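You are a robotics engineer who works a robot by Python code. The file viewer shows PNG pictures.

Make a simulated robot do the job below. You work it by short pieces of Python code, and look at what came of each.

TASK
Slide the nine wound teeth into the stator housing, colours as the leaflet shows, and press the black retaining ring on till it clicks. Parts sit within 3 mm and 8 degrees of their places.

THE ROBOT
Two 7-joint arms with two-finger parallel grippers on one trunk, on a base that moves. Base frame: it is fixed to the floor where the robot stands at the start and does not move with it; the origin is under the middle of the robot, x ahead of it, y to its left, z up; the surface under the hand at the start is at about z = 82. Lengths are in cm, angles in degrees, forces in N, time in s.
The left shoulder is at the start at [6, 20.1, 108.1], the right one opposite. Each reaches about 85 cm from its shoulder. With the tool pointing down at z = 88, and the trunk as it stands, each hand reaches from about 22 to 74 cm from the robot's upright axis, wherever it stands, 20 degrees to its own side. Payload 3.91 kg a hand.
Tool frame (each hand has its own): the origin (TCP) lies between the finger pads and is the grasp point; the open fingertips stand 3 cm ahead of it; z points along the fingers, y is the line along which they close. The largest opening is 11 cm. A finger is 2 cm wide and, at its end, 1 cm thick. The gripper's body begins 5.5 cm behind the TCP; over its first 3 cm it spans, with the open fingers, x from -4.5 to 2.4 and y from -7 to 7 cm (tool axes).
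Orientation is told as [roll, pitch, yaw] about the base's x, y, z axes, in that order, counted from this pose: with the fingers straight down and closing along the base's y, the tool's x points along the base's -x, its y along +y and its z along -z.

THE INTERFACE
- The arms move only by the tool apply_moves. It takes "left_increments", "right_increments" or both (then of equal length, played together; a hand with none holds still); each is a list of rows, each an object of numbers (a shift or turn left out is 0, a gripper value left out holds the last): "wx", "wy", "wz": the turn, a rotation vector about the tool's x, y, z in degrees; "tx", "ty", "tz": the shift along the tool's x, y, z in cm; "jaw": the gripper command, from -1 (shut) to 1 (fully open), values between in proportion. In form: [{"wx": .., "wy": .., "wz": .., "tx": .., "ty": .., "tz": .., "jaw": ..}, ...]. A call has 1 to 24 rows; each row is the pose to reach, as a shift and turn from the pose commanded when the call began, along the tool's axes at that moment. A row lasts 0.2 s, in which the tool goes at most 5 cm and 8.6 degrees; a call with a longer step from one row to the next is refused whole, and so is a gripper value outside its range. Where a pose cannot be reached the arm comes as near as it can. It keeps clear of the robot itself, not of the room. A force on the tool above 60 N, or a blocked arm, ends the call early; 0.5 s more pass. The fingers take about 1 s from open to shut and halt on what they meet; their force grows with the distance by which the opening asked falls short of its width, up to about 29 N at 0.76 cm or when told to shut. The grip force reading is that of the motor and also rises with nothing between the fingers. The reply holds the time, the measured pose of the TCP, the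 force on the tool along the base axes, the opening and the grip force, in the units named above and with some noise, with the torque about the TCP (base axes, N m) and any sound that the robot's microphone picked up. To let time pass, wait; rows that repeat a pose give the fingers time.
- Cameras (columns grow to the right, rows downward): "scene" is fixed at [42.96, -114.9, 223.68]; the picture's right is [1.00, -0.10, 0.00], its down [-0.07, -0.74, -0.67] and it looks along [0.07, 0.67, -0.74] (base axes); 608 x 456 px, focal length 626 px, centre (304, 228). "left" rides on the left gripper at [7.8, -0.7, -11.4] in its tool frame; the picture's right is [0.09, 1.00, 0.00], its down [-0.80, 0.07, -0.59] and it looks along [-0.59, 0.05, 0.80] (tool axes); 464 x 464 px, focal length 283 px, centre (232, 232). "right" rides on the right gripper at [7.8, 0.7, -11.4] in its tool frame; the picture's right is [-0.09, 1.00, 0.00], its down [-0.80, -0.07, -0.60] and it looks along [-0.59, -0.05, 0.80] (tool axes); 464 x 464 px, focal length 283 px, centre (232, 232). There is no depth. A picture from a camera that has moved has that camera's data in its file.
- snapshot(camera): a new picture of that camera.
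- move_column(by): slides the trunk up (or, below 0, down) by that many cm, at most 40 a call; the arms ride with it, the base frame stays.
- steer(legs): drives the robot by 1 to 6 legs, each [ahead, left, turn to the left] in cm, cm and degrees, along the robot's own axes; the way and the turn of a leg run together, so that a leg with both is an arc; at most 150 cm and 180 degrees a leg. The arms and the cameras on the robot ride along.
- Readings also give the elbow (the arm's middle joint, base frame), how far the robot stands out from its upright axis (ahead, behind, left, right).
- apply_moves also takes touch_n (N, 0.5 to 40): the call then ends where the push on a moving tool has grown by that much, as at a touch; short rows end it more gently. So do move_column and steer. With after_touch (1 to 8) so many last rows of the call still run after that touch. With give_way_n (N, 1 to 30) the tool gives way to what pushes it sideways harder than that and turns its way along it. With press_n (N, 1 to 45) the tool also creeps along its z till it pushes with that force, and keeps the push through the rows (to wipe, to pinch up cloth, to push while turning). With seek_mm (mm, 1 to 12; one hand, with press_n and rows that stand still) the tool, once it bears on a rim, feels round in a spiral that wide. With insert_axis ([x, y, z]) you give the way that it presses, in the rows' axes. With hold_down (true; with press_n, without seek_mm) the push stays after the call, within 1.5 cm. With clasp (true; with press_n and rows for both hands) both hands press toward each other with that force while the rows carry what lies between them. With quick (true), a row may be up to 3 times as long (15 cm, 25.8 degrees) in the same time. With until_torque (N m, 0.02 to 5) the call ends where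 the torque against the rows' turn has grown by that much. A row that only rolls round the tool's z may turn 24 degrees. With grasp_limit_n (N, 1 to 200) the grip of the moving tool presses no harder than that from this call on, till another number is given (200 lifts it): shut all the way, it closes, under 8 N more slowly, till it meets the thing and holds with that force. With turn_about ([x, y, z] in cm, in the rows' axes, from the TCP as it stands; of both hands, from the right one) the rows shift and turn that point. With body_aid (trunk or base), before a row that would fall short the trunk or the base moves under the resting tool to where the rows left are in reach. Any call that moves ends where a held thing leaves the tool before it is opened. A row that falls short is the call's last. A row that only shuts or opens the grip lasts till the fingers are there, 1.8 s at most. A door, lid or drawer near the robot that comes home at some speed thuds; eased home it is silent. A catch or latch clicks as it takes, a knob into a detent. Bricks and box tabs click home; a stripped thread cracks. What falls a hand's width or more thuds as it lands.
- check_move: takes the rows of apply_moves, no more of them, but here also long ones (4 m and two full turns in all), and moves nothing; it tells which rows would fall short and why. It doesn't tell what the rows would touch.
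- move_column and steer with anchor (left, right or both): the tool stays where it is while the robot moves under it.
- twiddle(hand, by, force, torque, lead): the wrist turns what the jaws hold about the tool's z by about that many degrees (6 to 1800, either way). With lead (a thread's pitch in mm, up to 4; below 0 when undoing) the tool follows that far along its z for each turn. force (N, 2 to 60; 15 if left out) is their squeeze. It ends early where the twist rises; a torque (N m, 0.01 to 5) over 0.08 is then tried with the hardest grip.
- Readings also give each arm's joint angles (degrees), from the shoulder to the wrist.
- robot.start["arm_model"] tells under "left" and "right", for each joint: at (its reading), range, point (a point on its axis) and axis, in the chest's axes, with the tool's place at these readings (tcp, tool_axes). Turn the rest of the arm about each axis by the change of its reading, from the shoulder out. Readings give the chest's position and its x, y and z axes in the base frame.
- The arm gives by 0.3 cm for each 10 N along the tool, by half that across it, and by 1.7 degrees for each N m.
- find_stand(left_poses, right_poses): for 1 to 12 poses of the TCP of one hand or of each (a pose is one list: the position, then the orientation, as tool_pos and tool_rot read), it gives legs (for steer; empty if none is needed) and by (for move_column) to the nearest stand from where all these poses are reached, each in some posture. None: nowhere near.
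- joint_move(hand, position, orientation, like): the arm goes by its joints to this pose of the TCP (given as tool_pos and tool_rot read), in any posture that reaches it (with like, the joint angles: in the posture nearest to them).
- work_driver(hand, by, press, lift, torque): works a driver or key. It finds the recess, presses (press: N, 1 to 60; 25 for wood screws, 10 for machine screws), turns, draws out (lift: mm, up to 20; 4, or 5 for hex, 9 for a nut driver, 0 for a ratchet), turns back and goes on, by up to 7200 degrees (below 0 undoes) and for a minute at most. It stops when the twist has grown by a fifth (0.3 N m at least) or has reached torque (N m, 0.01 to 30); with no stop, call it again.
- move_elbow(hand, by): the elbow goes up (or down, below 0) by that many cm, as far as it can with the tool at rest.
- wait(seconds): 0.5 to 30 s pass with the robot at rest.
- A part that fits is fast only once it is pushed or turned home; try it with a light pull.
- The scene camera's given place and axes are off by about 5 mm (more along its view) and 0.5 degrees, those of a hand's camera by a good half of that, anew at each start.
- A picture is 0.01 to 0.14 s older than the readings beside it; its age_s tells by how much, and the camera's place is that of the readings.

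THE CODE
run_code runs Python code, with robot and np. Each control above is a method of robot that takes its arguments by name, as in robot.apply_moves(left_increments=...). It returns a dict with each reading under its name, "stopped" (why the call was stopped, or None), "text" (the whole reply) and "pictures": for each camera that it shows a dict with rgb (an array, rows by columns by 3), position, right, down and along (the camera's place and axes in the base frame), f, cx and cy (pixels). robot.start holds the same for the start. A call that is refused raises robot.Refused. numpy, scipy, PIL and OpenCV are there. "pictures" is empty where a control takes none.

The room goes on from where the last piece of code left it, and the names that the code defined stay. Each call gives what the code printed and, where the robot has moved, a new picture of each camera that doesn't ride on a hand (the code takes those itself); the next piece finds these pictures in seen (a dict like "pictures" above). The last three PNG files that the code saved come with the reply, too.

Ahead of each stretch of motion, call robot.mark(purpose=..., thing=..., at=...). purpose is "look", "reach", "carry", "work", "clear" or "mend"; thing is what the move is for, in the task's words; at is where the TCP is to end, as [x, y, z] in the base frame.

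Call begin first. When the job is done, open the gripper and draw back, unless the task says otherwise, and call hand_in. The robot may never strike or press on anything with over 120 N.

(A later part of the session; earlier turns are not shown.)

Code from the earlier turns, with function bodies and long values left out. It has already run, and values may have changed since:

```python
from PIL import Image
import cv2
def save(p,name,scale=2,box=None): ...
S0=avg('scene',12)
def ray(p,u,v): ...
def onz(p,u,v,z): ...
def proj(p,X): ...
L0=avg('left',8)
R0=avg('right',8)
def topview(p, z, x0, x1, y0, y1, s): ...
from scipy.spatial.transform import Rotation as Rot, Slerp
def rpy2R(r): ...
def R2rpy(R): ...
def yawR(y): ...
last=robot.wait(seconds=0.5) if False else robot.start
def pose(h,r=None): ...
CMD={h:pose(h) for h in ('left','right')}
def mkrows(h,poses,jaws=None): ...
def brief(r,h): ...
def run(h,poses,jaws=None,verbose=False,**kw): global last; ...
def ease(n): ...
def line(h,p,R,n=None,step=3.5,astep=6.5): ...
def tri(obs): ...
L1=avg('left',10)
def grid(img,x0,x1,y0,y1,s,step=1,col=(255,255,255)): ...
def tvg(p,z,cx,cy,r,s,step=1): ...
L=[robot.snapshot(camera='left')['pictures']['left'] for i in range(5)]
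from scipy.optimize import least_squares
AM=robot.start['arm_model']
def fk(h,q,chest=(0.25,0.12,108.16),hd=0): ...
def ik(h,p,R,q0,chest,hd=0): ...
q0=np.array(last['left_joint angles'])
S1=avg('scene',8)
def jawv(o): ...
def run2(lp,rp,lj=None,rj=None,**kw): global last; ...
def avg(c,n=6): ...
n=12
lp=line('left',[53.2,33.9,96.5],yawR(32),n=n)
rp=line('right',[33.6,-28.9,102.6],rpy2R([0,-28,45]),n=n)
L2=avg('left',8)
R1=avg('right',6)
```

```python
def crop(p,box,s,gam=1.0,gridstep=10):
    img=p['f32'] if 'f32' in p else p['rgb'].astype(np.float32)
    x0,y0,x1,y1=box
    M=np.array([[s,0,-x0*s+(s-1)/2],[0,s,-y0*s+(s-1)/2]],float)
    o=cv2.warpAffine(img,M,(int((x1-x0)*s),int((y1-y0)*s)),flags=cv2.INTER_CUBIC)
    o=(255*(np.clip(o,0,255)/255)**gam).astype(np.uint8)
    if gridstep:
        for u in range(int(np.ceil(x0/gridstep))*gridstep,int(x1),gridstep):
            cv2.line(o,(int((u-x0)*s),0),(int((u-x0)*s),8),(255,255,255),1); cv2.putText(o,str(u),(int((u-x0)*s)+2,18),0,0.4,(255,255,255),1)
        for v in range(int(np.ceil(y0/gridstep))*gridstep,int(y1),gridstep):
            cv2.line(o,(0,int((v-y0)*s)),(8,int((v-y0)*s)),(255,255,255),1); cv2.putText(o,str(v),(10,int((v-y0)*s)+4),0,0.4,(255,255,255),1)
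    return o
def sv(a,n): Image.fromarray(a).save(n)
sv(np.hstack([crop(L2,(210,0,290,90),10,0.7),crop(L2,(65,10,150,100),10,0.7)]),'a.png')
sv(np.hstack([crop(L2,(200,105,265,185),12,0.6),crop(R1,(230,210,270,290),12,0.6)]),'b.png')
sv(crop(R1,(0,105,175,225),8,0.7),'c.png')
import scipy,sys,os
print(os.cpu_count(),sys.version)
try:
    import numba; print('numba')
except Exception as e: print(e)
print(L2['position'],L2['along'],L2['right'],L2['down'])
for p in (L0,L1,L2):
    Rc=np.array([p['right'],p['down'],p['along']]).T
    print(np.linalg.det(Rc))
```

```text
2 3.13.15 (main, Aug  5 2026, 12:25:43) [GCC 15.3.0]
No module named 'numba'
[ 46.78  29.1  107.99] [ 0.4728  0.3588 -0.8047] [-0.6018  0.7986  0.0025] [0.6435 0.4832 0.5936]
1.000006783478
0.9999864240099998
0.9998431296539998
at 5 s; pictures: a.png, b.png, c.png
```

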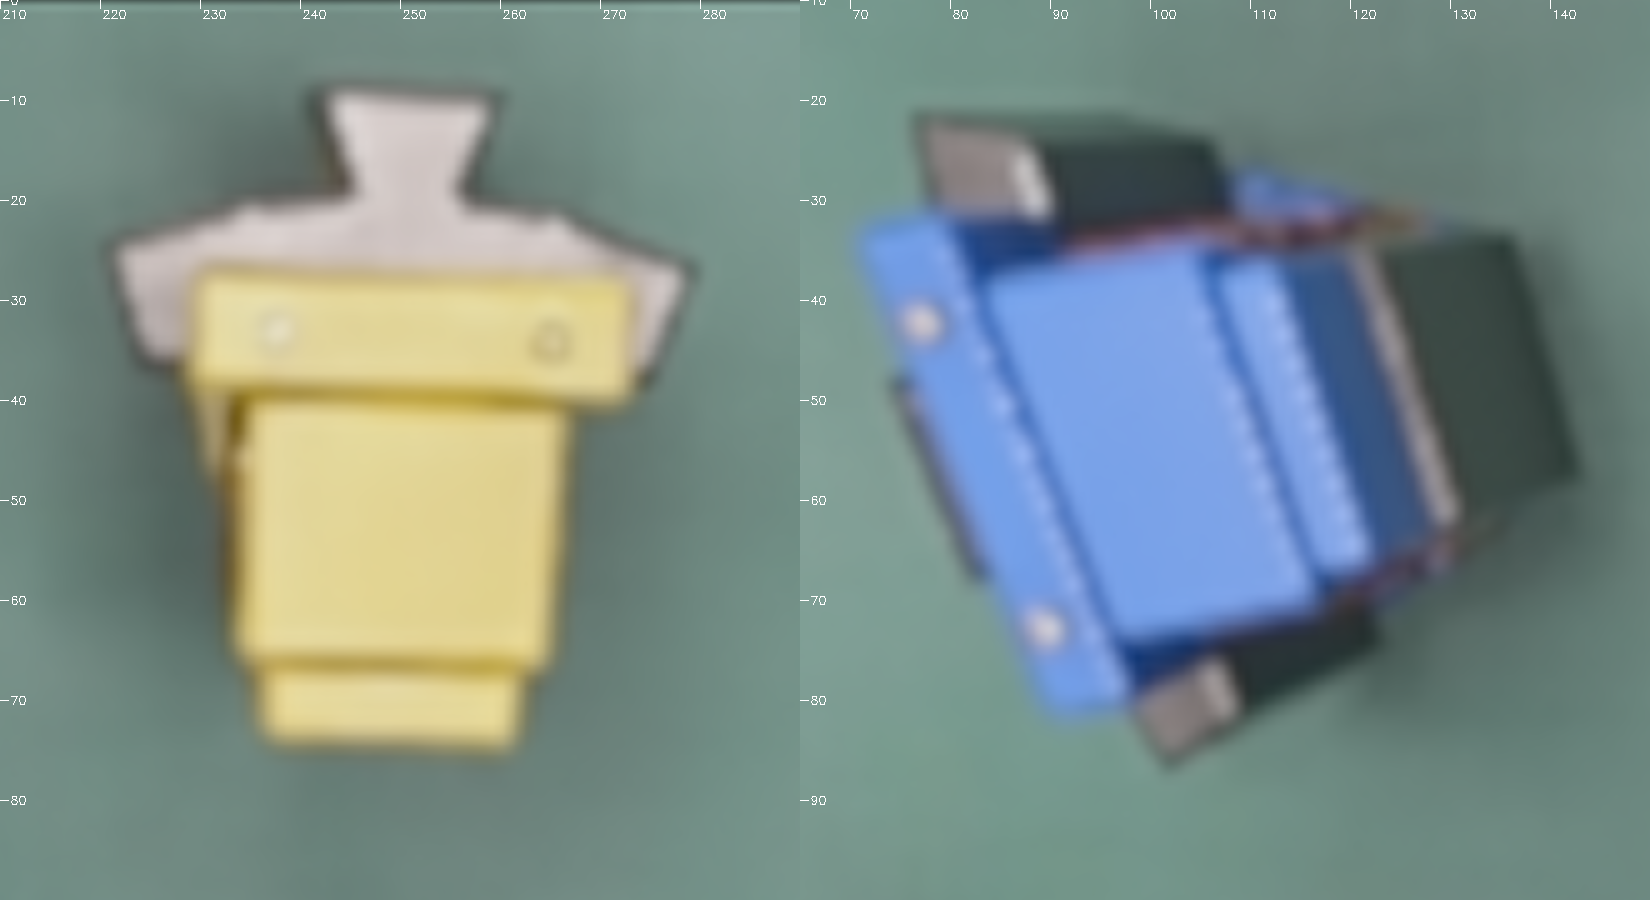

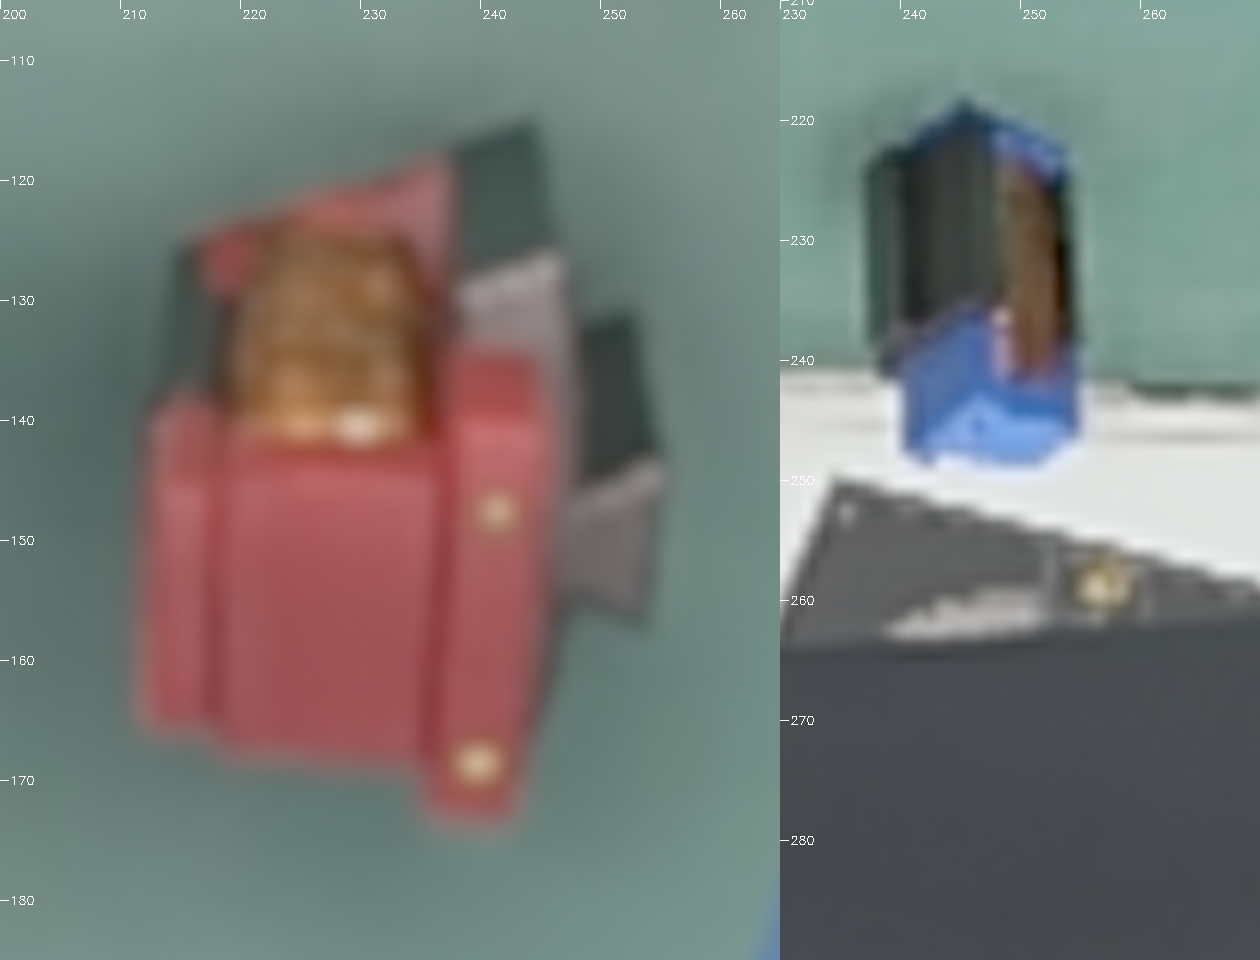

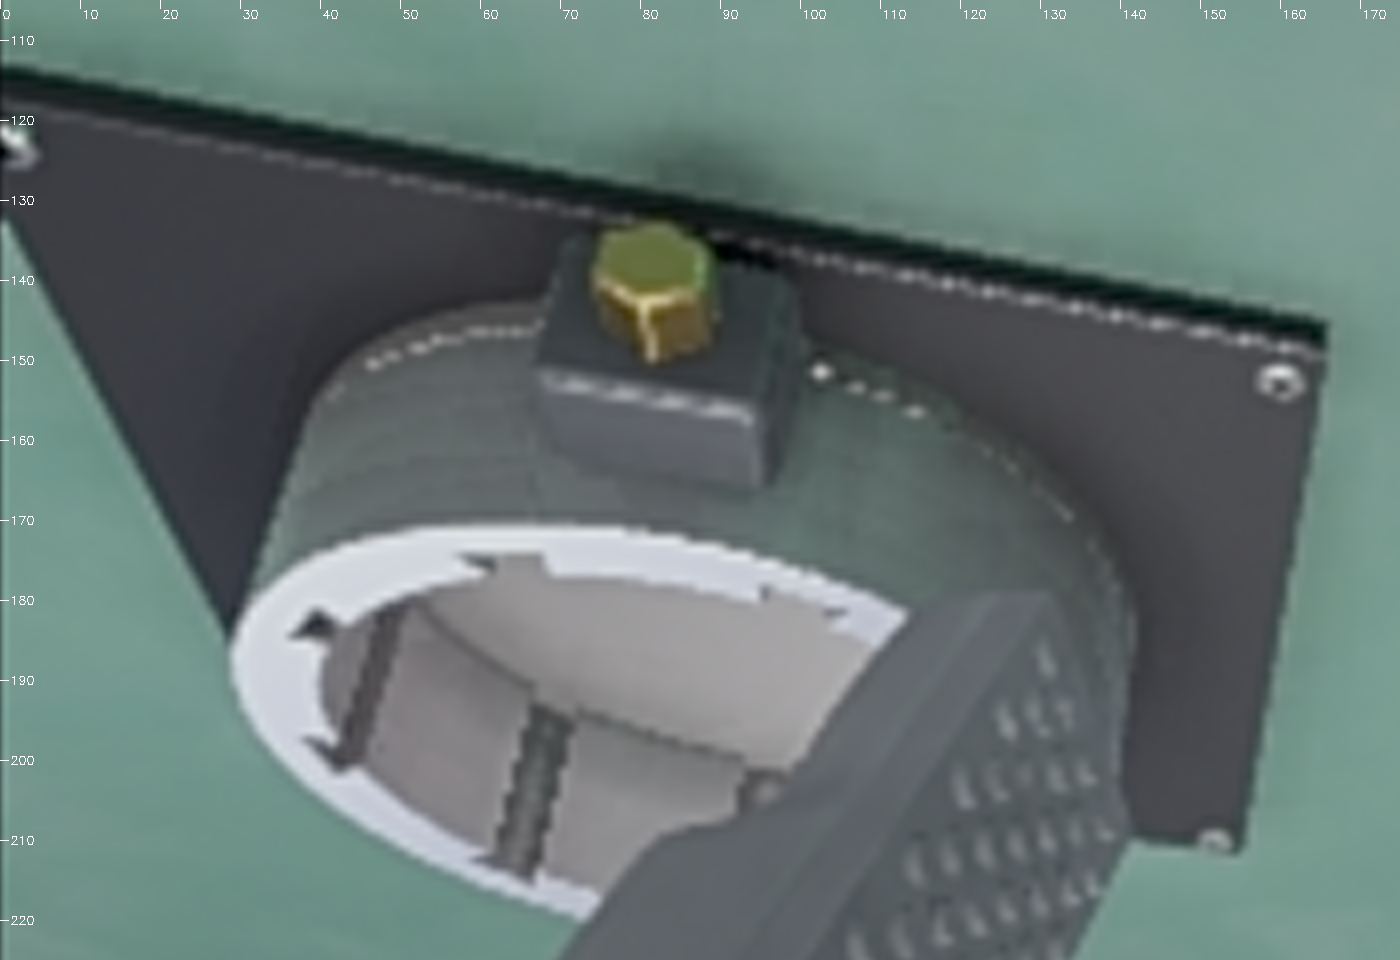

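```python
from scipy.ndimage import map_coordinates, gaussian_filter
def Rz(a):
    c,s=np.cos(np.radians(a)),np.sin(np.radians(a)); return np.array([[c,-s,0],[s,c,0],[0,0,1.]])
CAL={'left':np.zeros(6),'right':np.zeros(6),'scene':np.zeros(6)}
def camof(p,cal=None):
    cal=CAL[p['cam']] if cal is None else cal
    Rc=np.array([p['right'],p['down'],p['along']]).T
    U,_,Vt=np.linalg.svd(Rc); Rc=U@Vt
    return p['position']+Rc@cal[:3], Rc@Rot.from_rotvec(np.radians(cal[3:6])).as_matrix()
def cp(p,cal=None):
    c,R=camof(p,cal); q=dict(p); q.update(position=c,right=R[:,0],down=R[:,1],along=R[:,2]); return q
for p,c in ((L0,'left'),(L1,'left'),(R0,'right'),(S0,'scene'),(S1,'scene')): p['cam']=c
TS=dict(L=2.5,H=5.3,Hs=3.7,fo=0.6,wo=1.3,wm=0.97,fi=0.4,wi=0.82,dm=0.05,yb=1.55,yw=1.85,yx=1.3,yw2=1.62,yx2=0.68,ym=0.9,dn=0.33,dw=0.58,db=2.15,sx=-1.35,sw=0.85)
def box2(x0,x1,w): return [(x0,-w),(x1,-w),(x1,w),(x0,w)]
def tooth_parts(s):
    h=s['L']/2
    return [ (box2(h-s['fo'],h,s['wo']),s['Hs'],s['H']),
      (box2(-h+s['fi'],h-s['fo'],s['wm']),s['Hs']+0.4,s['H']-s['dm']),
      (box2(-h,-h+s['fi'],s['wi']),s['Hs'],s['H']),
      ([(s['yx2'],-s['yw2']),(s['yx'],-s['yw']),(s['yb']-0.02,-s['ym']),(s['yb'],0),(s['yb']-0.02,s['ym']),(s['yx'],s['yw']),(s['yx2'],s['yw2'])],0,s['Hs']),
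      ([(s['yb'],-s['dn']),(s['db'],-s['dw']),(s['db'],s['dw']),(s['yb'],s['dn'])],0,s['Hs']),
      (box2(s['sx'],-h+s['fi'],s['sw']),0,s['Hs']),
      (box2(-h+s['fi'],h-s['fo'],1.05),0.3,s['Hs']+0.4)]
# edge list: (part, kind, vertex)  kind t: top edge i->i+1, b: bottom, v: vertical at i
TE=[(0,'t',i) for i in (0,1,2,3)]+[(0,'v',i) for i in range(4)]+[(0,'b',i) for i in (0,1,2)]+[(1,'t',0),(1,'t',2)]+[(2,'t',i) for i in (0,2,3)]+[(2,'v',0),(2,'v',3),(2,'b',3)]\
  +[(3,'t',i) for i in (0,1,2,3,4,5,6)]+[(3,'b',i) for i in (0,1,2,3,4,5)]+[(3,'v',i) for i in (0,1,5,6)]+[(4,k,i) for k in 'tb' for i in (0,1,2)]+[(4,'v',1),(4,'v',2)]+[(5,'b',3),(5,'b',0),(5,'b',2),(5,'v',0),(5,'v',3)]
def part_edges(parts,E):
    out=[]
    for k,kind,i in E:
        poly,z0,z1=parts[k]; a=poly[i]; b=poly[(i+1)%len(poly)]
        if kind=='t': out.append([(*a,z1),(*b,z1)])
        elif kind=='b': out.append([(*a,z0),(*b,z0)])
        else: out.append([(*a,z0),(*a,z1)])
    return np.array(out,float)
def planes(poly,z0,z1):
    P=np.array(poly,float); d=np.roll(P,-1,0)-P; n=np.c_[d[:,1],-d[:,0]]; n/=np.linalg.norm(n,axis=1)[:,None]
    if ((P.mean(0)-P)*n).sum(1).mean()>0: n=-n
    N=np.r_[np.c_[n,np.zeros(len(n))],[[0,0,1],[0,0,-1]]]; D=np.r_[(n*P).sum(1),z1,-z0]
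    return N,D
def occluded(X,c,parts,shrink=0.02):
    occ=np.zeros(len(X),bool); d=c-X
    for pr in parts:
        N,D=planes(*pr); a=X@N.T-(D-shrink); b=d@N.T
        with np.errstate(divide='ignore',invalid='ignore'):
            t=-a/b
        t0=np.where(b<0,t,-np.inf).max(1); t1=np.where(b>0,t,np.inf).min(1)
        occ|=(np.maximum(t0,0)<np.minimum(t1,1))
    return occ
def grip_parts(o,g=0.08):
    ps=[(box2(-2.5,2.45,7),-12,-5.45)]
    for sg in (1,-1):
        ps.append(([(-1-g,sg*(o/2-g)),(1+g,sg*(o/2-g)),(1+g,sg*(o/2+1+g)),(-1-g,sg*(o/2+1+g))],-6,3+g))
        ps.append(([(-1-g,sg*(o/2-g)),(1+g,sg*(o/2-g)),(1+g,sg*(o/2+1.6)),(-1-g,sg*(o/2+1.6))],-6,0.7))
    return ps
def pj(c,R,p,X):
    Y=(X-c)@R; return np.stack([p['cx']+p['f']*Y[...,0]/Y[...,2],p['cy']+p['f']*Y[...,1]/Y[...,2]],-1)
MOUNT={'left':(np.array([7.8,-0.7,-11.4]),),'right':(np.array([7.8,0.7,-11.4]),)}
def prep(p):
    if 'g' not in p:
        g=np.sqrt(np.clip(p['f32'],0,255)/255)*255
        p['g']=np.stack([gaussian_filter(g[...,k],0.5) for k in range(3)],-1)
    return p['g']
def measure(p,uv,nn,rad,thr=3.0):
    g=prep(p); ts=np.arange(-rad-0.75,rad+0.76,0.25); tt=np.c_[-nn[:,1],nn[:,0]]
    prof=0
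    for o in (-0.7,0,0.7):
        Q=uv[:,None,:]+ts[None,:,None]*nn[:,None,:]+o*tt[:,None,:]-0.5
        prof=prof+np.stack([cv2.remap(np.ascontiguousarray(g[...,k]),Q[...,0].astype(np.float32),Q[...,1].astype(np.float32),cv2.INTER_CUBIC) for k in range(3)],-1)/3
    G=np.linalg.norm(prof[:,4:]-prof[:,:-4],axis=2); tc=ts[2:-2]
    pk=(G[:,1:-1]>G[:,:-2])&(G[:,1:-1]>=G[:,2:])
    sc=np.where(pk,G[:,1:-1]*np.exp(-0.5*(tc[1:-1]/(0.7*rad))**2),0)
    j=sc.argmax(1)+1; i=np.arange(len(uv)); a,b,c=G[i,j-1],G[i,j],G[i,j+1]
    off=tc[j]+0.25*0.5*(a-c)/np.minimum(a-2*b+c,-1e-6)
    ok=(sc.max(1)>0)&(b>thr)
    return off,np.clip(b/15,0,1)*ok
def sample(p,cal,Eloc,T,parts,extra=(),sp=1.5,end=1.2):
    # Eloc: edges (n,2,3) in object frame, T=(t,R); returns edge idx and fraction of visible samples
    c,R=camof(p,cal); t,Ro=T; Ew=Eloc@Ro.T+t; U=pj(c,R,p,Ew)
    idx=[];fr=[]
    for k in range(len(Ew)):
        l=np.linalg.norm(U[k,1]-U[k,0])
        if l<2*end+0.5 or l>2000: continue
        n=int((l-2*end)/sp)+1
        f=(np.linspace(end,l-end,n) if n>1 else np.array([l/2]))/l
        idx+= [k]*n; fr+=list(f)
    idx=np.array(idx,int); fr=np.array(fr)
    if len(idx)==0: return idx,fr
    Xl=Eloc[idx,0]*(1-fr[:,None])+Eloc[idx,1]*fr[:,None]; Xw=Xl@Ro.T+t
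    ok=~occluded(Xl,Ro.T@(c-t),parts)
    for (t2,R2),ps in extra: ok&=~occluded((Xw-t2)@R2,R2.T@(c-t2),ps,0)
    uv=pj(c,R,p,Xw); Hh,Ww=p['rgb'].shape[:2]
    ok&=(uv[:,0]>3)&(uv[:,0]<Ww-3)&(uv[:,1]>3)&(uv[:,1]<Hh-3)
    return idx[ok],fr[ok]
def gripocc(p):
    if p['cam']=='scene': return []
    return [(p['tool'][p['cam']],grip_parts(p.get('open',11)))]
def efit(x0,items,rads=(3,2,1.5,1.2),prior=None,verbose=True):
    # items(x) -> list of (picture, cal, edges, T, parts, extra)
    x=np.array(x0,float)
    for rad in rads:
        obs=[]
        for p,cal,E,T,parts,extra in items(x):
            idx,fr=sample(p,cal,E,T,parts,list(extra)+gripocc(p))
            if len(idx)==0: obs.append(None); continue
            c,R=camof(p,cal); Ew=E@T[1].T+T[0]; U=pj(c,R,p,Ew)
            uv=pj(c,R,p,Ew[idx,0]*(1-fr[:,None])+Ew[idx,1]*fr[:,None])
            d=U[idx,1]-U[idx,0]; d/=np.linalg.norm(d,axis=1)[:,None]; nn=np.c_[-d[:,1],d[:,0]]
            off,w=measure(p,uv,nn,rad)
            obs.append((idx,fr,uv+off[:,None]*nn,nn,w))
        def res(x):
            o=[]
            for (p,cal,E,T,parts,extra),ob in zip(items(x),obs):
                if ob is None: continue
                idx,fr,tg,nn,w=ob; c,R=camof(p,cal); Ew=E@T[1].T+T[0]
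                uv=pj(c,R,p,Ew[idx,0]*(1-fr[:,None])+Ew[idx,1]*fr[:,None])
                r=((uv-tg)*nn).sum(1); k=rad*0.35
                o.append(w*np.sign(r)*k*np.sqrt(np.log1p((r/k)**2)))
            if prior: o.append(prior(x))
            return np.concatenate(o)
        s=least_squares(res,x,method='lm',max_nfev=8*(len(x)+1),diff_step=None,x_scale=1.0); x=s.x
    if verbose: print('rms',np.sqrt(np.mean(s.fun**2)).round(3),'n',len(s.fun))
    efit.s=s; efit.obs=obs
    return x
def overlay(p,its,box=None,s=10,gam=0.7,half=None):
    pts=[]
    for q,cal,E,T,parts,extra in its:
        if q is not p: continue
        idx,fr=sample(p,cal,E,T,parts,list(extra)+gripocc(p),sp=0.7,end=0.01)
        if len(idx)==0: continue
        c,R=camof(p,cal); Ew=E@T[1].T+T[0]
        pts.append(pj(c,R,p,Ew[idx,0]*(1-fr[:,None])+Ew[idx,1]*fr[:,None]))
    pts=np.concatenate(pts) if pts else np.zeros((1,2))
    if box is None:
        m=((pts.max(0)+pts.min(0))/2).round().astype(int); half=half or 45; box=(m[0]-half,m[1]-half,m[0]+half,m[1]+half)
    o=crop(p,box,s,gam)
    for u,v in pts: cv2.circle(o,(int(((u-box[0])*s-.5)*4),int(((v-box[1])*s-.5)*4)),4,(0,255,255),-1,cv2.LINE_AA,2)
    return o
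L0['tool']={'left':pose('left',robot.start)}; R0['tool']={'right':pose('right',robot.start)}
L1['tool']={'left':(np.array([51.82,37.05,112.13]),rpy2R([-.2,0,0]))}; L2['open']=4.65
# first a point bundle
def tp(q,n): return None
print('pins r2',tri([(L2,241.4,147.6),(L1,55+1228/8,10+770/8)]),tri([(L2,239.8,168.5),(L1,55+1281/8,10+867/8),]))
print('pins y2',tri([(L2,237.6,33.1),(L1,55+916/8,10+318/8),(L0,40+552/5,20+662/5)]),tri([(L2,265,34.1),(L1,55+1014/8,10+243/8)]))
print('pins b1',tri([(L2,77.3,42.2),(L1,55+428/8,10+750/8),(R0,370+440/10,50+1400/10)]),tri([(L2,89.5,72.8),(L1,55+521/8,10+845/8),(R0,370+508/10,50+1453/10)]))
print('leaf corner',tri([(L2,84,111.5),(L1,131.2,141.3),(L0,40+432/5,20+988/5)]))
print('r2 yoke bottom',tri([(L2,244.5,114.8),(L1,55+1233/8,10+628/8),(L0,40+753/5,20+755/5)]))
print('r2 yoke top',tri([(L2,246.8,126),(L1,55+1222/8,10+668/8)]))
```

```text
pins r2 (array([52.24091464, 34.25105297, 87.05094539]), [array([ 0.9, -1. ]), array([-0.1,  0.9])]) (array([53.52257194, 35.11822641, 87.32110632]), [array([ 1.2, -1.1]), array([-0.2,  1. ])])
pins y2 (array([46.84977989, 29.75127941, 87.56224937]), [array([ 1.6, -0.4]), array([-1.5,  1. ]), array([ 0.8, -0.3])]) (array([45.8925339 , 31.09297877, 86.45879382]), [array([ 0.3, -1. ]), array([0.2, 0.5])])
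pins b1 (array([52.66667653, 22.66706997, 88.25489997]), [array([ 3.7, -1.1]), array([-0.8,  0.2]), array([-0.4,  0.9])]) (array([53.72554458, 23.87386885, 88.39831887]), [array([ 4.1, -0.3]), array([-0.9, -0.8]), array([-0.6,  1.5])])
leaf corner (array([58.04657389, 23.95253586, 85.21988358]), [array([5.9, 6.9]), array([0.8, 0.7]), array([-4.6, -2. ])])
r2 yoke bottom (array([51.09249976, 33.89155629, 82.5853728 ]), [array([1.2, 0.4]), array([-0.8,  0.9]), array([ 0.1, -0.6])])
r2 yoke top (array([51.17889794, 33.99457829, 85.0880031 ]), [array([ 0.5, -0.7]), array([-0. ,  0.6])])
at 5 s; pictures: none, as the robot has not moved
```

```python
def trace(p,a,b,rad=4,n=40):
    a=np.array(a,float); b=np.array(b,float); d=(b-a)/np.linalg.norm(b-a); nn=np.array([-d[1],d[0]])
    uv=a+(b-a)*np.linspace(0,1,n)[:,None]
    off,w=measure(p,uv,np.tile(nn,(n,1)),rad)
    print(off.round(1))
    return uv+off[:,None]*nn
t=trace(R1,(4,38),(460,157),rad=5)
t=trace(R1,(4,7),(460,139),rad=5)
t=trace(L2,(330,3),(233,272),rad=4)
t=trace(L1,(218,3),(281,243),rad=4)
t=trace(L1,(3,201),(128,142),rad=3,n=20)
t=trace(L2,(3,336),(460,353),rad=4)
t=trace(S1,(197,213),(331,450),rad=3)
```

```text
[ 1.5  1.6  1.6  1.6  1.7  1.6  1.7  1.7  1.6  1.6  1.6  1.6  1.6  1.5
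  1.6  1.5 -0.1  1.5  1.4  1.3  1.3  1.3  1.2  1.3  1.4  1.1  1.2  1.2
  1.5  1.2  1.4  1.3  1.3  1.3  1.3  1.2  1.2  1.2  1.1  1.1]
[ 0.3  0.  -0.1 -0.   0.1  0.1 -0.3 -0.2  0.  -0.4  0.1 -0.3  0.5 -0.
 -0.5  0.3 -0.4  0.4 -0.1 -0.5 -0.2 -0.3 -0.4 -0.3 -0.4 -0.3 -0.4  0.1
 -0.2 -0.4 -0.2  0.2  0.2  0.2  0.2 -0.   0.2 -0.1 -0.1 -0.1]
[-1.9 -1.8 -0.6 -1.4 -1.3 -1.1 -1.2 -1.1 -1.  -0.9 -3.6 -3.6 -3.5 -0.5
 -3.4 -3.1 -0.  -2.9 -3.  -2.9 -2.9 -2.7 -3.1 -2.3  0.9 -2.6 -2.2 -2.1
  1.2 -2.  -2.1 -1.6 -1.7 -1.6 -1.6 -1.4 -1.3 -1.1 -0.9 -0.9]
[-3.  -3.  -3.  -2.9 -3.2 -2.9 -2.8 -2.7 -2.7 -2.7 -2.4 -2.7 -2.5 -2.4
 -2.4 -2.4 -2.5 -2.4 -2.5 -2.7 -3.2 -3.3 -3.  -3.2 -2.1 -2.1 -2.1 -2.3
 -2.4 -2.2 -2.2 -2.4 -2.  -2.  -2.1 -1.9 -1.9 -1.6 -1.4 -1.4]
[1.5 1.4 1.3 1.4 1.3 1.1 1.1 0.9 0.9 0.8 0.8 0.7 0.5 0.6 0.5 0.4 0.3 0.1
 0.2 0.1]
[ 1.5  0.9  1.2  1.   1.5  1.8  2.  -0.8 -3.8 -3.1 -3.4 -3.2 -3.3 -3.2
 -3.3 -2.8 -0.4 -0.1  0.2 -0.1  0.1 -0.2 -0.  -0.   0.2  0.2  0.4  0.4
  0.4  0.7  0.8  1.3  1.1  1.1  1.4  1.7  1.4  1.5  1.3  2. ]
[ 0.4  1.6 -1.4  0.8 -0.7 -1.6  1.2 -1.2  0.9  0.1 -1.5 -1.3 -1.4 -1.5
  1.1  0.4 -1.4 -1.3  1.5  1.7 -1.4  1.6 -1.3 -1.4  1.7 -1.4 -1.4 -1.4
 -1.4 -1.4 -1.4 -1.4 -1.4 -1.4 -1.5 -1.4 -1.4 -1.5 -1.5 -1.4]
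at 5 s; pictures: none, as the robot has not moved
```

```python
obsP={
 'r2a':[(L2,241.4,147.6),(L1,55+1228/8,10+770/8)],'r2b':[(L2,239.8,168.5),(L1,55+1281/8,10+867/8)],
 'y2a':[(L2,237.6,33.1),(L1,55+916/8,10+318/8),(L0,40+552/5,20+662/5)],'y2b':[(L2,265,34.1),(L1,55+1014/8,10+243/8)],
 'b1a':[(L2,77.3,42.2),(L1,55+428/8,10+750/8),(R0,370+440/10,50+1400/10)],'b1b':[(L2,89.5,72.8),(L1,55+521/8,10+845/8),(R0,370+508/10,50+1453/10)],
 'y3a':[(L1,55+193/8,10+217/8),(R0,370+438/10,50+1005/10)],'y3b':[(L1,55+266/8,10+357/8),(R0,370+457/10,50+1103/10)],
 'y1a':[(L0,40+133/5,20+245/5),(R0,370+756/10,50+374/10)],'y1b':[(L0,40+218/5,20+265/5),(R0,370+880/10,50+382/10)]}
names=list(obsP)
def f(x):
    cal={'left':x[:6],'right':x[6:12]}; z=x[12]; o=[]
    for i,n in enumerate(names):
        X=np.r_[x[13+2*i:15+2*i],z]
        for p,u,v in obsP[n]:
            c,R=camof(p,cal[p['cam']]); o+=list(pj(c,R,p,X)-[u,v])
    return np.r_[o,x[:12]/np.tile([.3,.3,.3,.3,.3,.3],2)*0.3]
x0=np.r_[np.zeros(12),87.3,np.concatenate([onz(*obsP[n][0],87.3)[:2] for n in names])]
s=least_squares(f,x0); print(s.x[:13].round(2)); print(s.fun.round(1))
pins=dict(zip(names,s.x[13:].reshape(-1,2)))
for k in ('r2','y2','b1','y3','y1'): print(k,pins[k+'a'],pins[k+'b'],np.linalg.norm(pins[k+'a']-pins[k+'b']))
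```

```text
[ 2.000e-01  6.200e-01 -1.200e-01  3.000e-02  5.000e-02 -5.300e-01
  2.000e-01  3.200e-01  8.000e-01 -6.300e-01  1.900e-01 -2.100e-01
  8.841e+01]
[ 0.1  0.2 -0.3 -0.2  0.  -0.1 -0.   0.1 -0.   0.  -0.6  0.2  0.7 -0.3
  0.3  0.  -0.5  0.3 -0.3 -0.2  0.1  0.4  0.8 -0.3  0.   0.2 -0.  -0.5
 -0.2  0.3 -0.   0.1  0.  -0.2  0.2  0.  -0.3 -0.2  0.4 -0.3 -0.4  0.2
 -0.1 -0.1  0.1  0.2  0.2  0.6 -0.1  0.   0.  -0.5  0.2  0.3  0.8 -0.6
  0.2 -0.2]
r2 [52.34748384 34.40880437] [53.6635486  35.30120183] 1.5900942404051561
y2 [47.1912016 30.0034751] [46.24900647 31.31141334] 1.6119659108664135
b1 [53.28650452 22.75866966] [54.39848051 23.93912928] 1.6217199250626795
y3 [46.97919656 20.74823042] [48.45793378 21.40495772] 1.618009421477529
y1 [39.24336079 22.16410545] [39.46624745 23.75583982] 1.607263750159223
at 5 s; pictures: none, as the robot has not moved
```

```python
def finger_model(o,w=1.0,zt=3.0,th=1.0):
    parts=[([(-w,sg*o/2),(w,sg*o/2),(w,sg*(o/2+th)),(-w,sg*(o/2+th))],0.8,zt) for sg in (1,-1)]
    E=part_edges(parts,[(k,'t',i) for k in (0,1) for i in range(4)]+[(k,'v',i) for k in (0,1) for i in range(4)])
    return parts,E
def drawE(p,cal,E,T,box,s,gam=0.6):
    o=crop(p,box,s,gam); c,R=camof(p,cal); U=pj(c,R,p,E@T[1].T+T[0])
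    for a,b in U:
        cv2.line(o,tuple((((a-box[:2])*s-.5)*4).astype(int)),tuple((((b-box[:2])*s-.5)*4).astype(int)),(0,255,255),1,cv2.LINE_AA,2)
    return o
rows=[]
for p,o,bs in ((L2,4.65,[(145,160,215,230),(260,165,330,235)]),(L0,11.01,[(80,155,150,225),(320,175,390,245)]),(R0,11.01,[(85,170,155,240),(330,150,400,220)])):
    pa,E=finger_model(o)
    rows.append(np.vstack([drawE(p,np.zeros(6),E,p['tool'][p['cam']],np.array(b),8) for b in bs]))
sv(np.hstack(rows),'a.png')
```

```text
at 5 s; pictures: a.png
```

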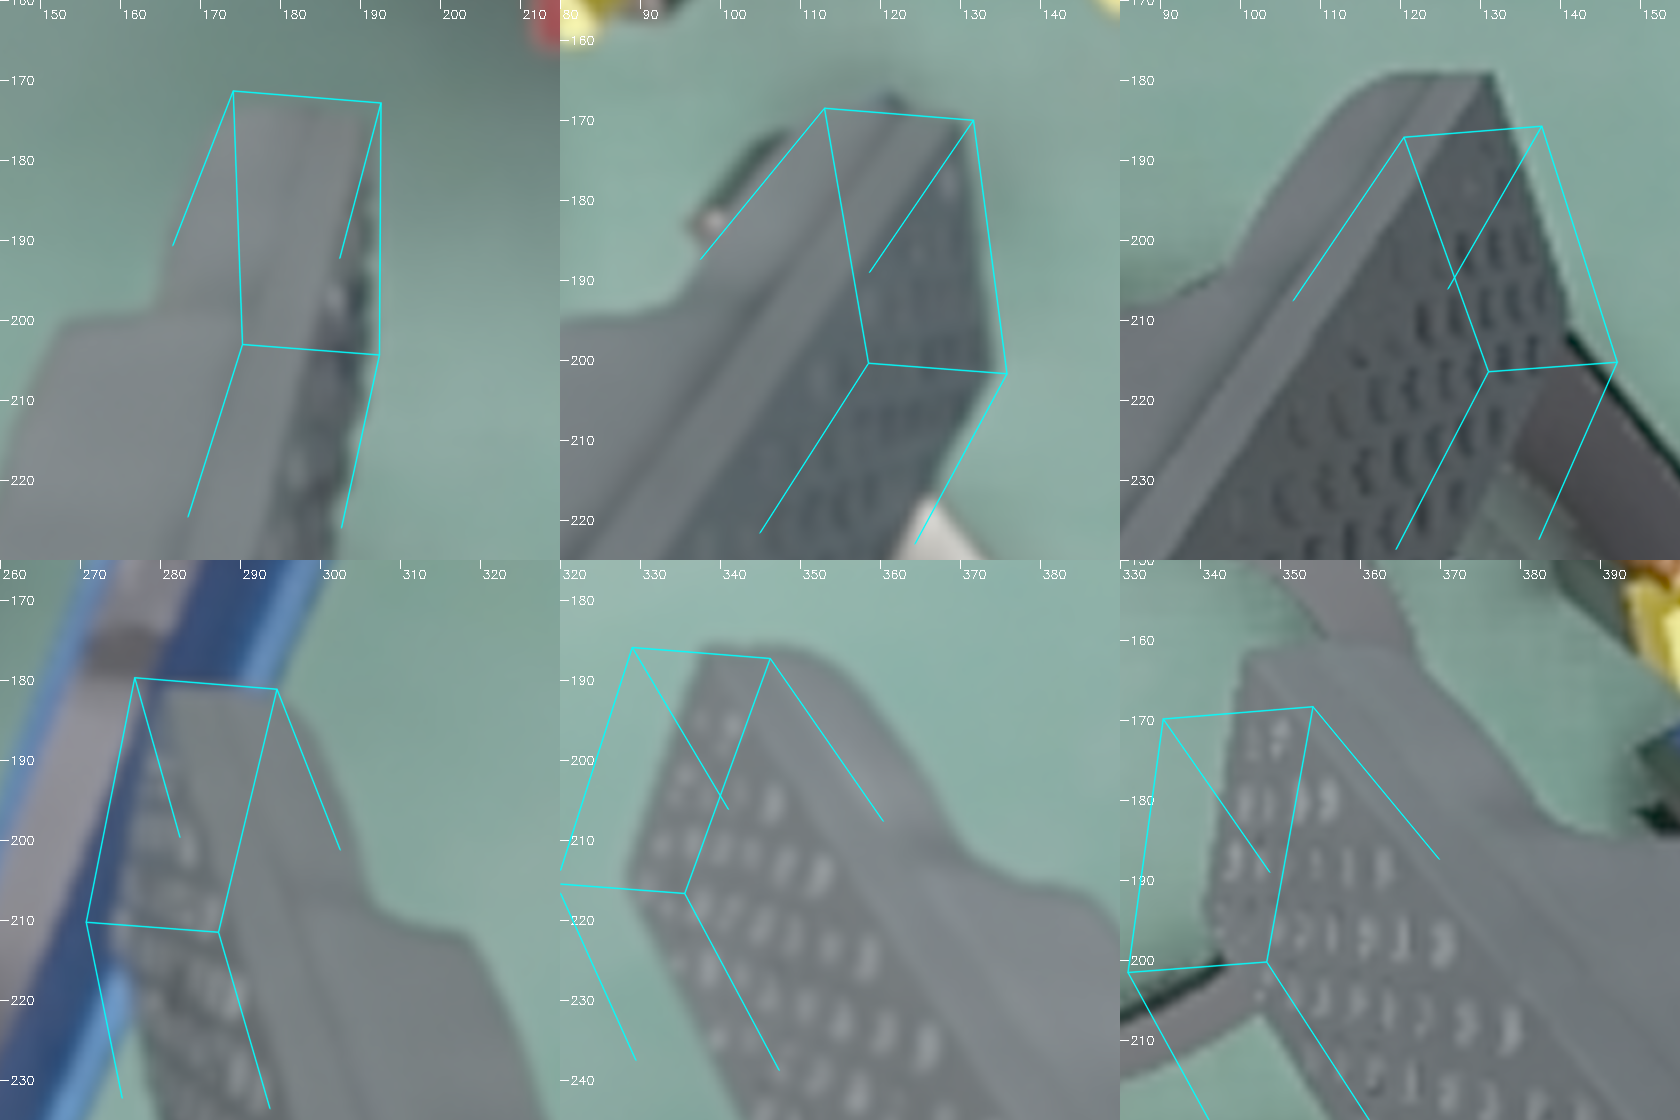

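```python
FP=[(L2,(1,-4.65/2),(192.0,173.2)),(L2,(1,4.65/2),(280.3,180.6)),(L2,(-1,4.65/2),(273.8,212)),
 (L0,(1,-5.505),(131.3,170.5)),(L0,(-1,-5.505),(134.5,201.7)),(L0,(1,5.505),(337.5,185.7)),(L0,(-1,5.505),(328.2,215.5)),
 (R0,(1,-5.505),(131.5,179.2)),(R0,(-1,-5.505),(141.3,211.5)),(R0,(1,5.505),(345.5,161.3)),(R0,(-1,5.505),(340.3,195))]
def f(x,fs):
    cal={'left':x[:6],'right':x[6:12]}; z=x[12]; o=[]; ff={'left':1+x[-2]/100,'right':1+x[-1]/100}
    def P_(p,X):
        c,R=camof(p,cal[p['cam']]); return (pj(c,R,p,X)-232)*ff[p['cam']]+232
    for i,n in enumerate(names):
        X=np.r_[x[13+2*i:15+2*i],z]
        for p,u,v in obsP[n]: o+=list(P_(p,X)-[u,v])
    for p,xy,uv in FP:
        t,Rt=p['tool'][p['cam']]; o+=list(P_(p,t+Rt@np.r_[xy,3])-uv)
    return np.r_[o,x[:12]/np.tile([.3,.3,.8,.3,.3,.3],2)*0.3,x[-2:]*0.3/fs]
for fs in (0.01,3):
    s=least_squares(f,np.r_[x0,0,0],args=(fs,)); print(np.array2string(s.x[:13],precision=2,suppress_small=True),s.x[-2:].round(2),s.cost); print(s.fun.round(1))
    if fs==0.01: sol=s.x
np.set_printoptions(suppress=True,linewidth=150)
```

```text
[-0.08 -0.33  0.67 -0.74 -0.26  0.06 -0.04  0.15  1.23 -0.04 -0.09 -0.
 87.46] [ 0. -0.] 15.893460945075836
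[ 0.1  0.3 -0.4 -0.2  0.1  0.  -0.1  0.1 -0.  -0.4 -0.9  0.2  1.6  0.4
  0.5  0.  -0.7  0.5 -0.6 -0.1  0.3  0.3  1.1 -0.5 -0.2  0.3  0.1 -0.7
 -0.1  0.1 -0.2  0.1  0.3 -0.1  0.   0.1 -0.1 -0.1  0.7 -0.4 -0.8  0.
  0.4 -0.2 -0.4  0.1  1.6 -0.4  1.5 -0.9  1.3 -0.6 -1.5 -0.6  0.1  1.
 -1.1  0.4 -2.3  1.2 -0.4 -0.4  0.4 -0.4  0.2 -0.1 -0.1  1.1 -0.1 -0.3
  0.3 -0.7 -0.3  0.1 -0.   0.2  0.5 -0.  -0.1 -0.   0.  -0. ]
[ 0.14 -0.08 -0.06  0.17 -0.97 -0.07 -0.03  0.16  1.29 -0.01 -0.11  0.06
 87.6 ] [ 4.89 -0.4 ] 12.430394673866177
[-0.1  0.1  0.1 -0.2 -0.1 -0.2  0.3  0.1 -0.1 -0.4 -0.5 -0.3  1.2  1.2
  0.2  0.  -0.3  0.1 -0.2  0.2 -0.5  0.1  0.8 -0.4  0.1  0.4 -0.4 -0.7
 -0.2  0.2 -0.2  0.1  0.3  0.   0.   0.  -0.  -0.   0.5 -0.2 -0.6 -0.
  0.2 -0.1 -0.2  0.   1.3 -0.5  1.1 -1.   1.3 -0.5 -1.1 -0.6  0.1  0.9
 -1.1  0.3 -1.7  1.5 -0.4 -0.3  0.5 -0.3  0.2 -0.3 -0.2  1.   0.1 -0.1
 -0.   0.2 -1.  -0.1 -0.   0.2  0.5 -0.  -0.1  0.1  0.5 -0. ]
at 5 s; pictures: none, as the robot has not moved
```

```python
for p in (L0,L1,L2,R0,R1):
    t,Rt=p['tool'][p['cam']]; c,R=camof(p,np.zeros(6))
    print(p['cam'],(Rt.T@(c-t)).round(3),Rot.from_matrix(Rt.T@R).as_euler('xyz',degrees=True).round(2))
r=robot.snapshot(camera='left'); print(r.keys()); print(r['text'])
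p=r['pictures']['left']; print(p['position'],p['along'])
print(L2['position'],L2['along'])
print(last['text'])
```

```text
left [  7.91   -0.6   -11.429] [-36.45  -0.05  85.01]
left [  7.92   -0.66  -11.348] [-36.39   0.11  84.91]
left [  7.749  -0.743 -11.319] [-36.5   -0.07  85.  ]
right [  7.95    0.48  -11.396] [-36.63  -0.07  95.05]
right [  7.786   0.759 -11.515] [-36.49   0.19  94.91]
dict_keys(['stopped', 'text', 'taken', 'pictures'])
taken
[ 46.78  29.1  107.99] [ 0.4728  0.3588 -0.8047]
[ 46.78  29.1  107.99] [ 0.4728  0.3588 -0.8047]
time: 5.4
left_tool_pos: [52.92, 33.86, 96.66]
left_tool_rot: [0.2, 0.1, 32.0]
left_wrist_force: [-1.2, 0.2, -0.2]
left_wrist_torque: [-0.02, 0.0, 0.05]
left_opening: 4.65
left_grip_force: 0.0
left_joint angles: [5.1, 36.6, -10.3, 80.4, -15.7, 59.8, 26.3]
left_elbow: [26.21, 31.27, 133.12]
right_tool_pos: [33.58, -29.13, 102.58]
right_tool_rot: [-0.3, -27.9, 44.6]
right_wrist_force: [-0.7, 0.1, -0.5]
right_wrist_torque: [0.01, 0.0, 0.01]
right_opening: 11.01
right_grip_force: 0.0
right_joint angles: [-19.8, -8.8, -42.4, 127.7, 3.0, 40.8, -73.4]
right_elbow: [0.97, -33.08, 139.1]
left joints allow a turn about the tool's z of: [220.0, -190.0]
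right joints allow a turn about the tool's z of: [250.0, -170.0]
trunk travel left (down, up): [-52.5, 6.5]
robot x, y, heading: [0.02, 0.29, 0.3]
stands out: [58.0, 28.7, 39.9, 41.9]
chest position: [0.13, -0.06, 108.02]
chest axes: [[1.0, 0.0, -0.0015], [0.0, 1.0, 0.0], [0.0015, 0.0, 1.0]]
at 5 s; pictures: none, as the robot has not moved
```

```python
MT={'left':(np.array([7.83,-0.68,-11.37]),Rot.from_euler('xyz',[-36.47,0,85],degrees=True).as_matrix()),
    'right':(np.array([7.83,0.68,-11.37]),Rot.from_euler('xyz',[-36.47,0,95],degrees=True).as_matrix())}
def settool(p):
    if p['cam']=='scene': return p
    c,R=camof(p,np.zeros(6)); m,Rm=MT[p['cam']]; Rt=R@Rm.T
    p.setdefault('read',dict(p['tool'])); p['tool']=dict(p['tool']); p['tool'][p['cam']]=(c-Rt@m,Rt); return p
for p in (L0,L1,L2,R0,R1): settool(p)
_avg=avg
def avg(c,n=6):
    p=_avg(c,n)
    if c!='scene': p['open']=last[c+'_opening']
    return settool(p)
for fs in (0.01,3):
    s=least_squares(f,np.r_[x0,0,0],args=(fs,)); print(s.x[:13].round(2),s.x[-2:].round(2),s.cost); print(s.fun.round(1))
    if fs==0.01: sol=s.x
```

```text
[-0.13 -0.31  0.65 -0.69 -0.09  0.03 -0.31  0.12  1.16 -0.07  0.01  0.05 87.34] [ 0. -0.] 8.970313221553324
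[ 0.2  0.2 -0.4 -0.1  0.1 -0.1 -0.1  0.2 -0.  -0.2 -1.   0.2  1.4  0.1  0.5  0.  -0.8  0.5 -0.5 -0.   0.   0.4  1.1 -0.6 -0.1  0.3 -0.1 -0.5 -0.1
 -0.  -0.3  0.2  0.4 -0.1 -0.   0.2  0.  -0.2  0.7 -0.6 -0.7  0.3  0.4 -0.4 -0.4  0.3  0.3  0.6 -0.4  0.1 -0.4  0.1 -0.5 -1.6  0.9  0.3  0.7 -0.4
 -0.7  0.6 -0.4 -0.4  0.4 -0.3  0.2 -0.2 -0.1  1.  -0.1 -0.3  0.2 -0.7 -0.1  0.  -0.3  0.1  0.4 -0.1  0.   0.1  0.  -0. ]
[ 0.02 -0.15  0.16 -0.08 -0.59 -0.05 -0.31  0.13  1.19 -0.05  0.01  0.09 87.44] [ 3.26 -0.22] 7.489328831080622
[ 0.   0.1 -0.1 -0.1 -0.  -0.2  0.2  0.2 -0.  -0.3 -0.7 -0.1  1.2  0.6  0.3  0.  -0.5  0.2 -0.2  0.1 -0.5  0.3  0.9 -0.6  0.1  0.4 -0.5 -0.5 -0.2
 -0.  -0.3  0.2  0.4 -0.1 -0.   0.1  0.  -0.2  0.6 -0.5 -0.6  0.2  0.3 -0.3 -0.3  0.2  0.1  0.6 -0.7  0.1 -0.4  0.2 -0.3 -1.6  0.9  0.3  0.7 -0.4
 -0.3  0.8 -0.4 -0.3  0.4 -0.2  0.2 -0.3 -0.2  1.   0.  -0.1  0.1 -0.1 -0.6 -0.1 -0.3  0.1  0.4 -0.1  0.   0.1  0.3 -0. ]
at 5 s; pictures: none, as the robot has not moved
```

```python
import time
CAL['left']=sol[:6].copy(); CAL['right']=sol[6:12].copy()
pins=dict(zip(names,sol[13:-2].reshape(-1,2)))
TP={}
for k,ang in dict(r2=123,y2=213,b1=-41,y3=115,y1=-7).items():
    a,b=pins[k+'a'],pins[k+'b']; d=b-a; n=np.array([d[1],-d[0]])/np.linalg.norm(d)
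    if n@Rz(ang)[:2,0]<0: n=-n
    TP[k]=np.r_[(a+b)/2-0.95*n,np.degrees(np.arctan2(n[1],n[0]))]
print(TP)
ZT=82.05
def tooth_item(p,cal,q,s=None,z=None,extra=()):
    s=s or TS; parts=tooth_parts(s)
    return (p,cal,part_edges(parts,TE),(np.array([q[0],q[1],ZT if z is None else z]),Rz(q[2])),parts,extra)
views=[(L2,'r2'),(L2,'y2'),(L2,'b1'),(L1,'r2'),(L1,'y2'),(L1,'b1'),(L1,'y3'),(L0,'y1'),(L0,'y2'),(L0,'y3'),(L0,'r2'),(R0,'y1'),(R0,'y3'),(R0,'b1')]
def mosaic(ims,w=4):
    while len(ims)%w: ims.append(ims[0]*0)
    return np.vstack([np.hstack(ims[i:i+w]) for i in range(0,len(ims),w)])
ims=[overlay(p,[tooth_item(p,None,TP[k])],s=6,half=45) for p,k in views[:3]+[views[7],views[11],views[8]]]
sv(mosaic(ims,3),'a.png')
```

```text
{'r2': array([ 53.69335527,  33.79111692, 123.59661776]), 'y2': array([  47.61765712,   30.97542904, -145.23215873]), 'b1': array([ 53.18850811,  23.75267282, -44.11590271]), 'y3': array([ 48.11440328,  20.02221913, 113.16262899]), 'y1': array([38.355594  , 22.95151807, -8.25558193])}
at 5 s; pictures: a.png
```

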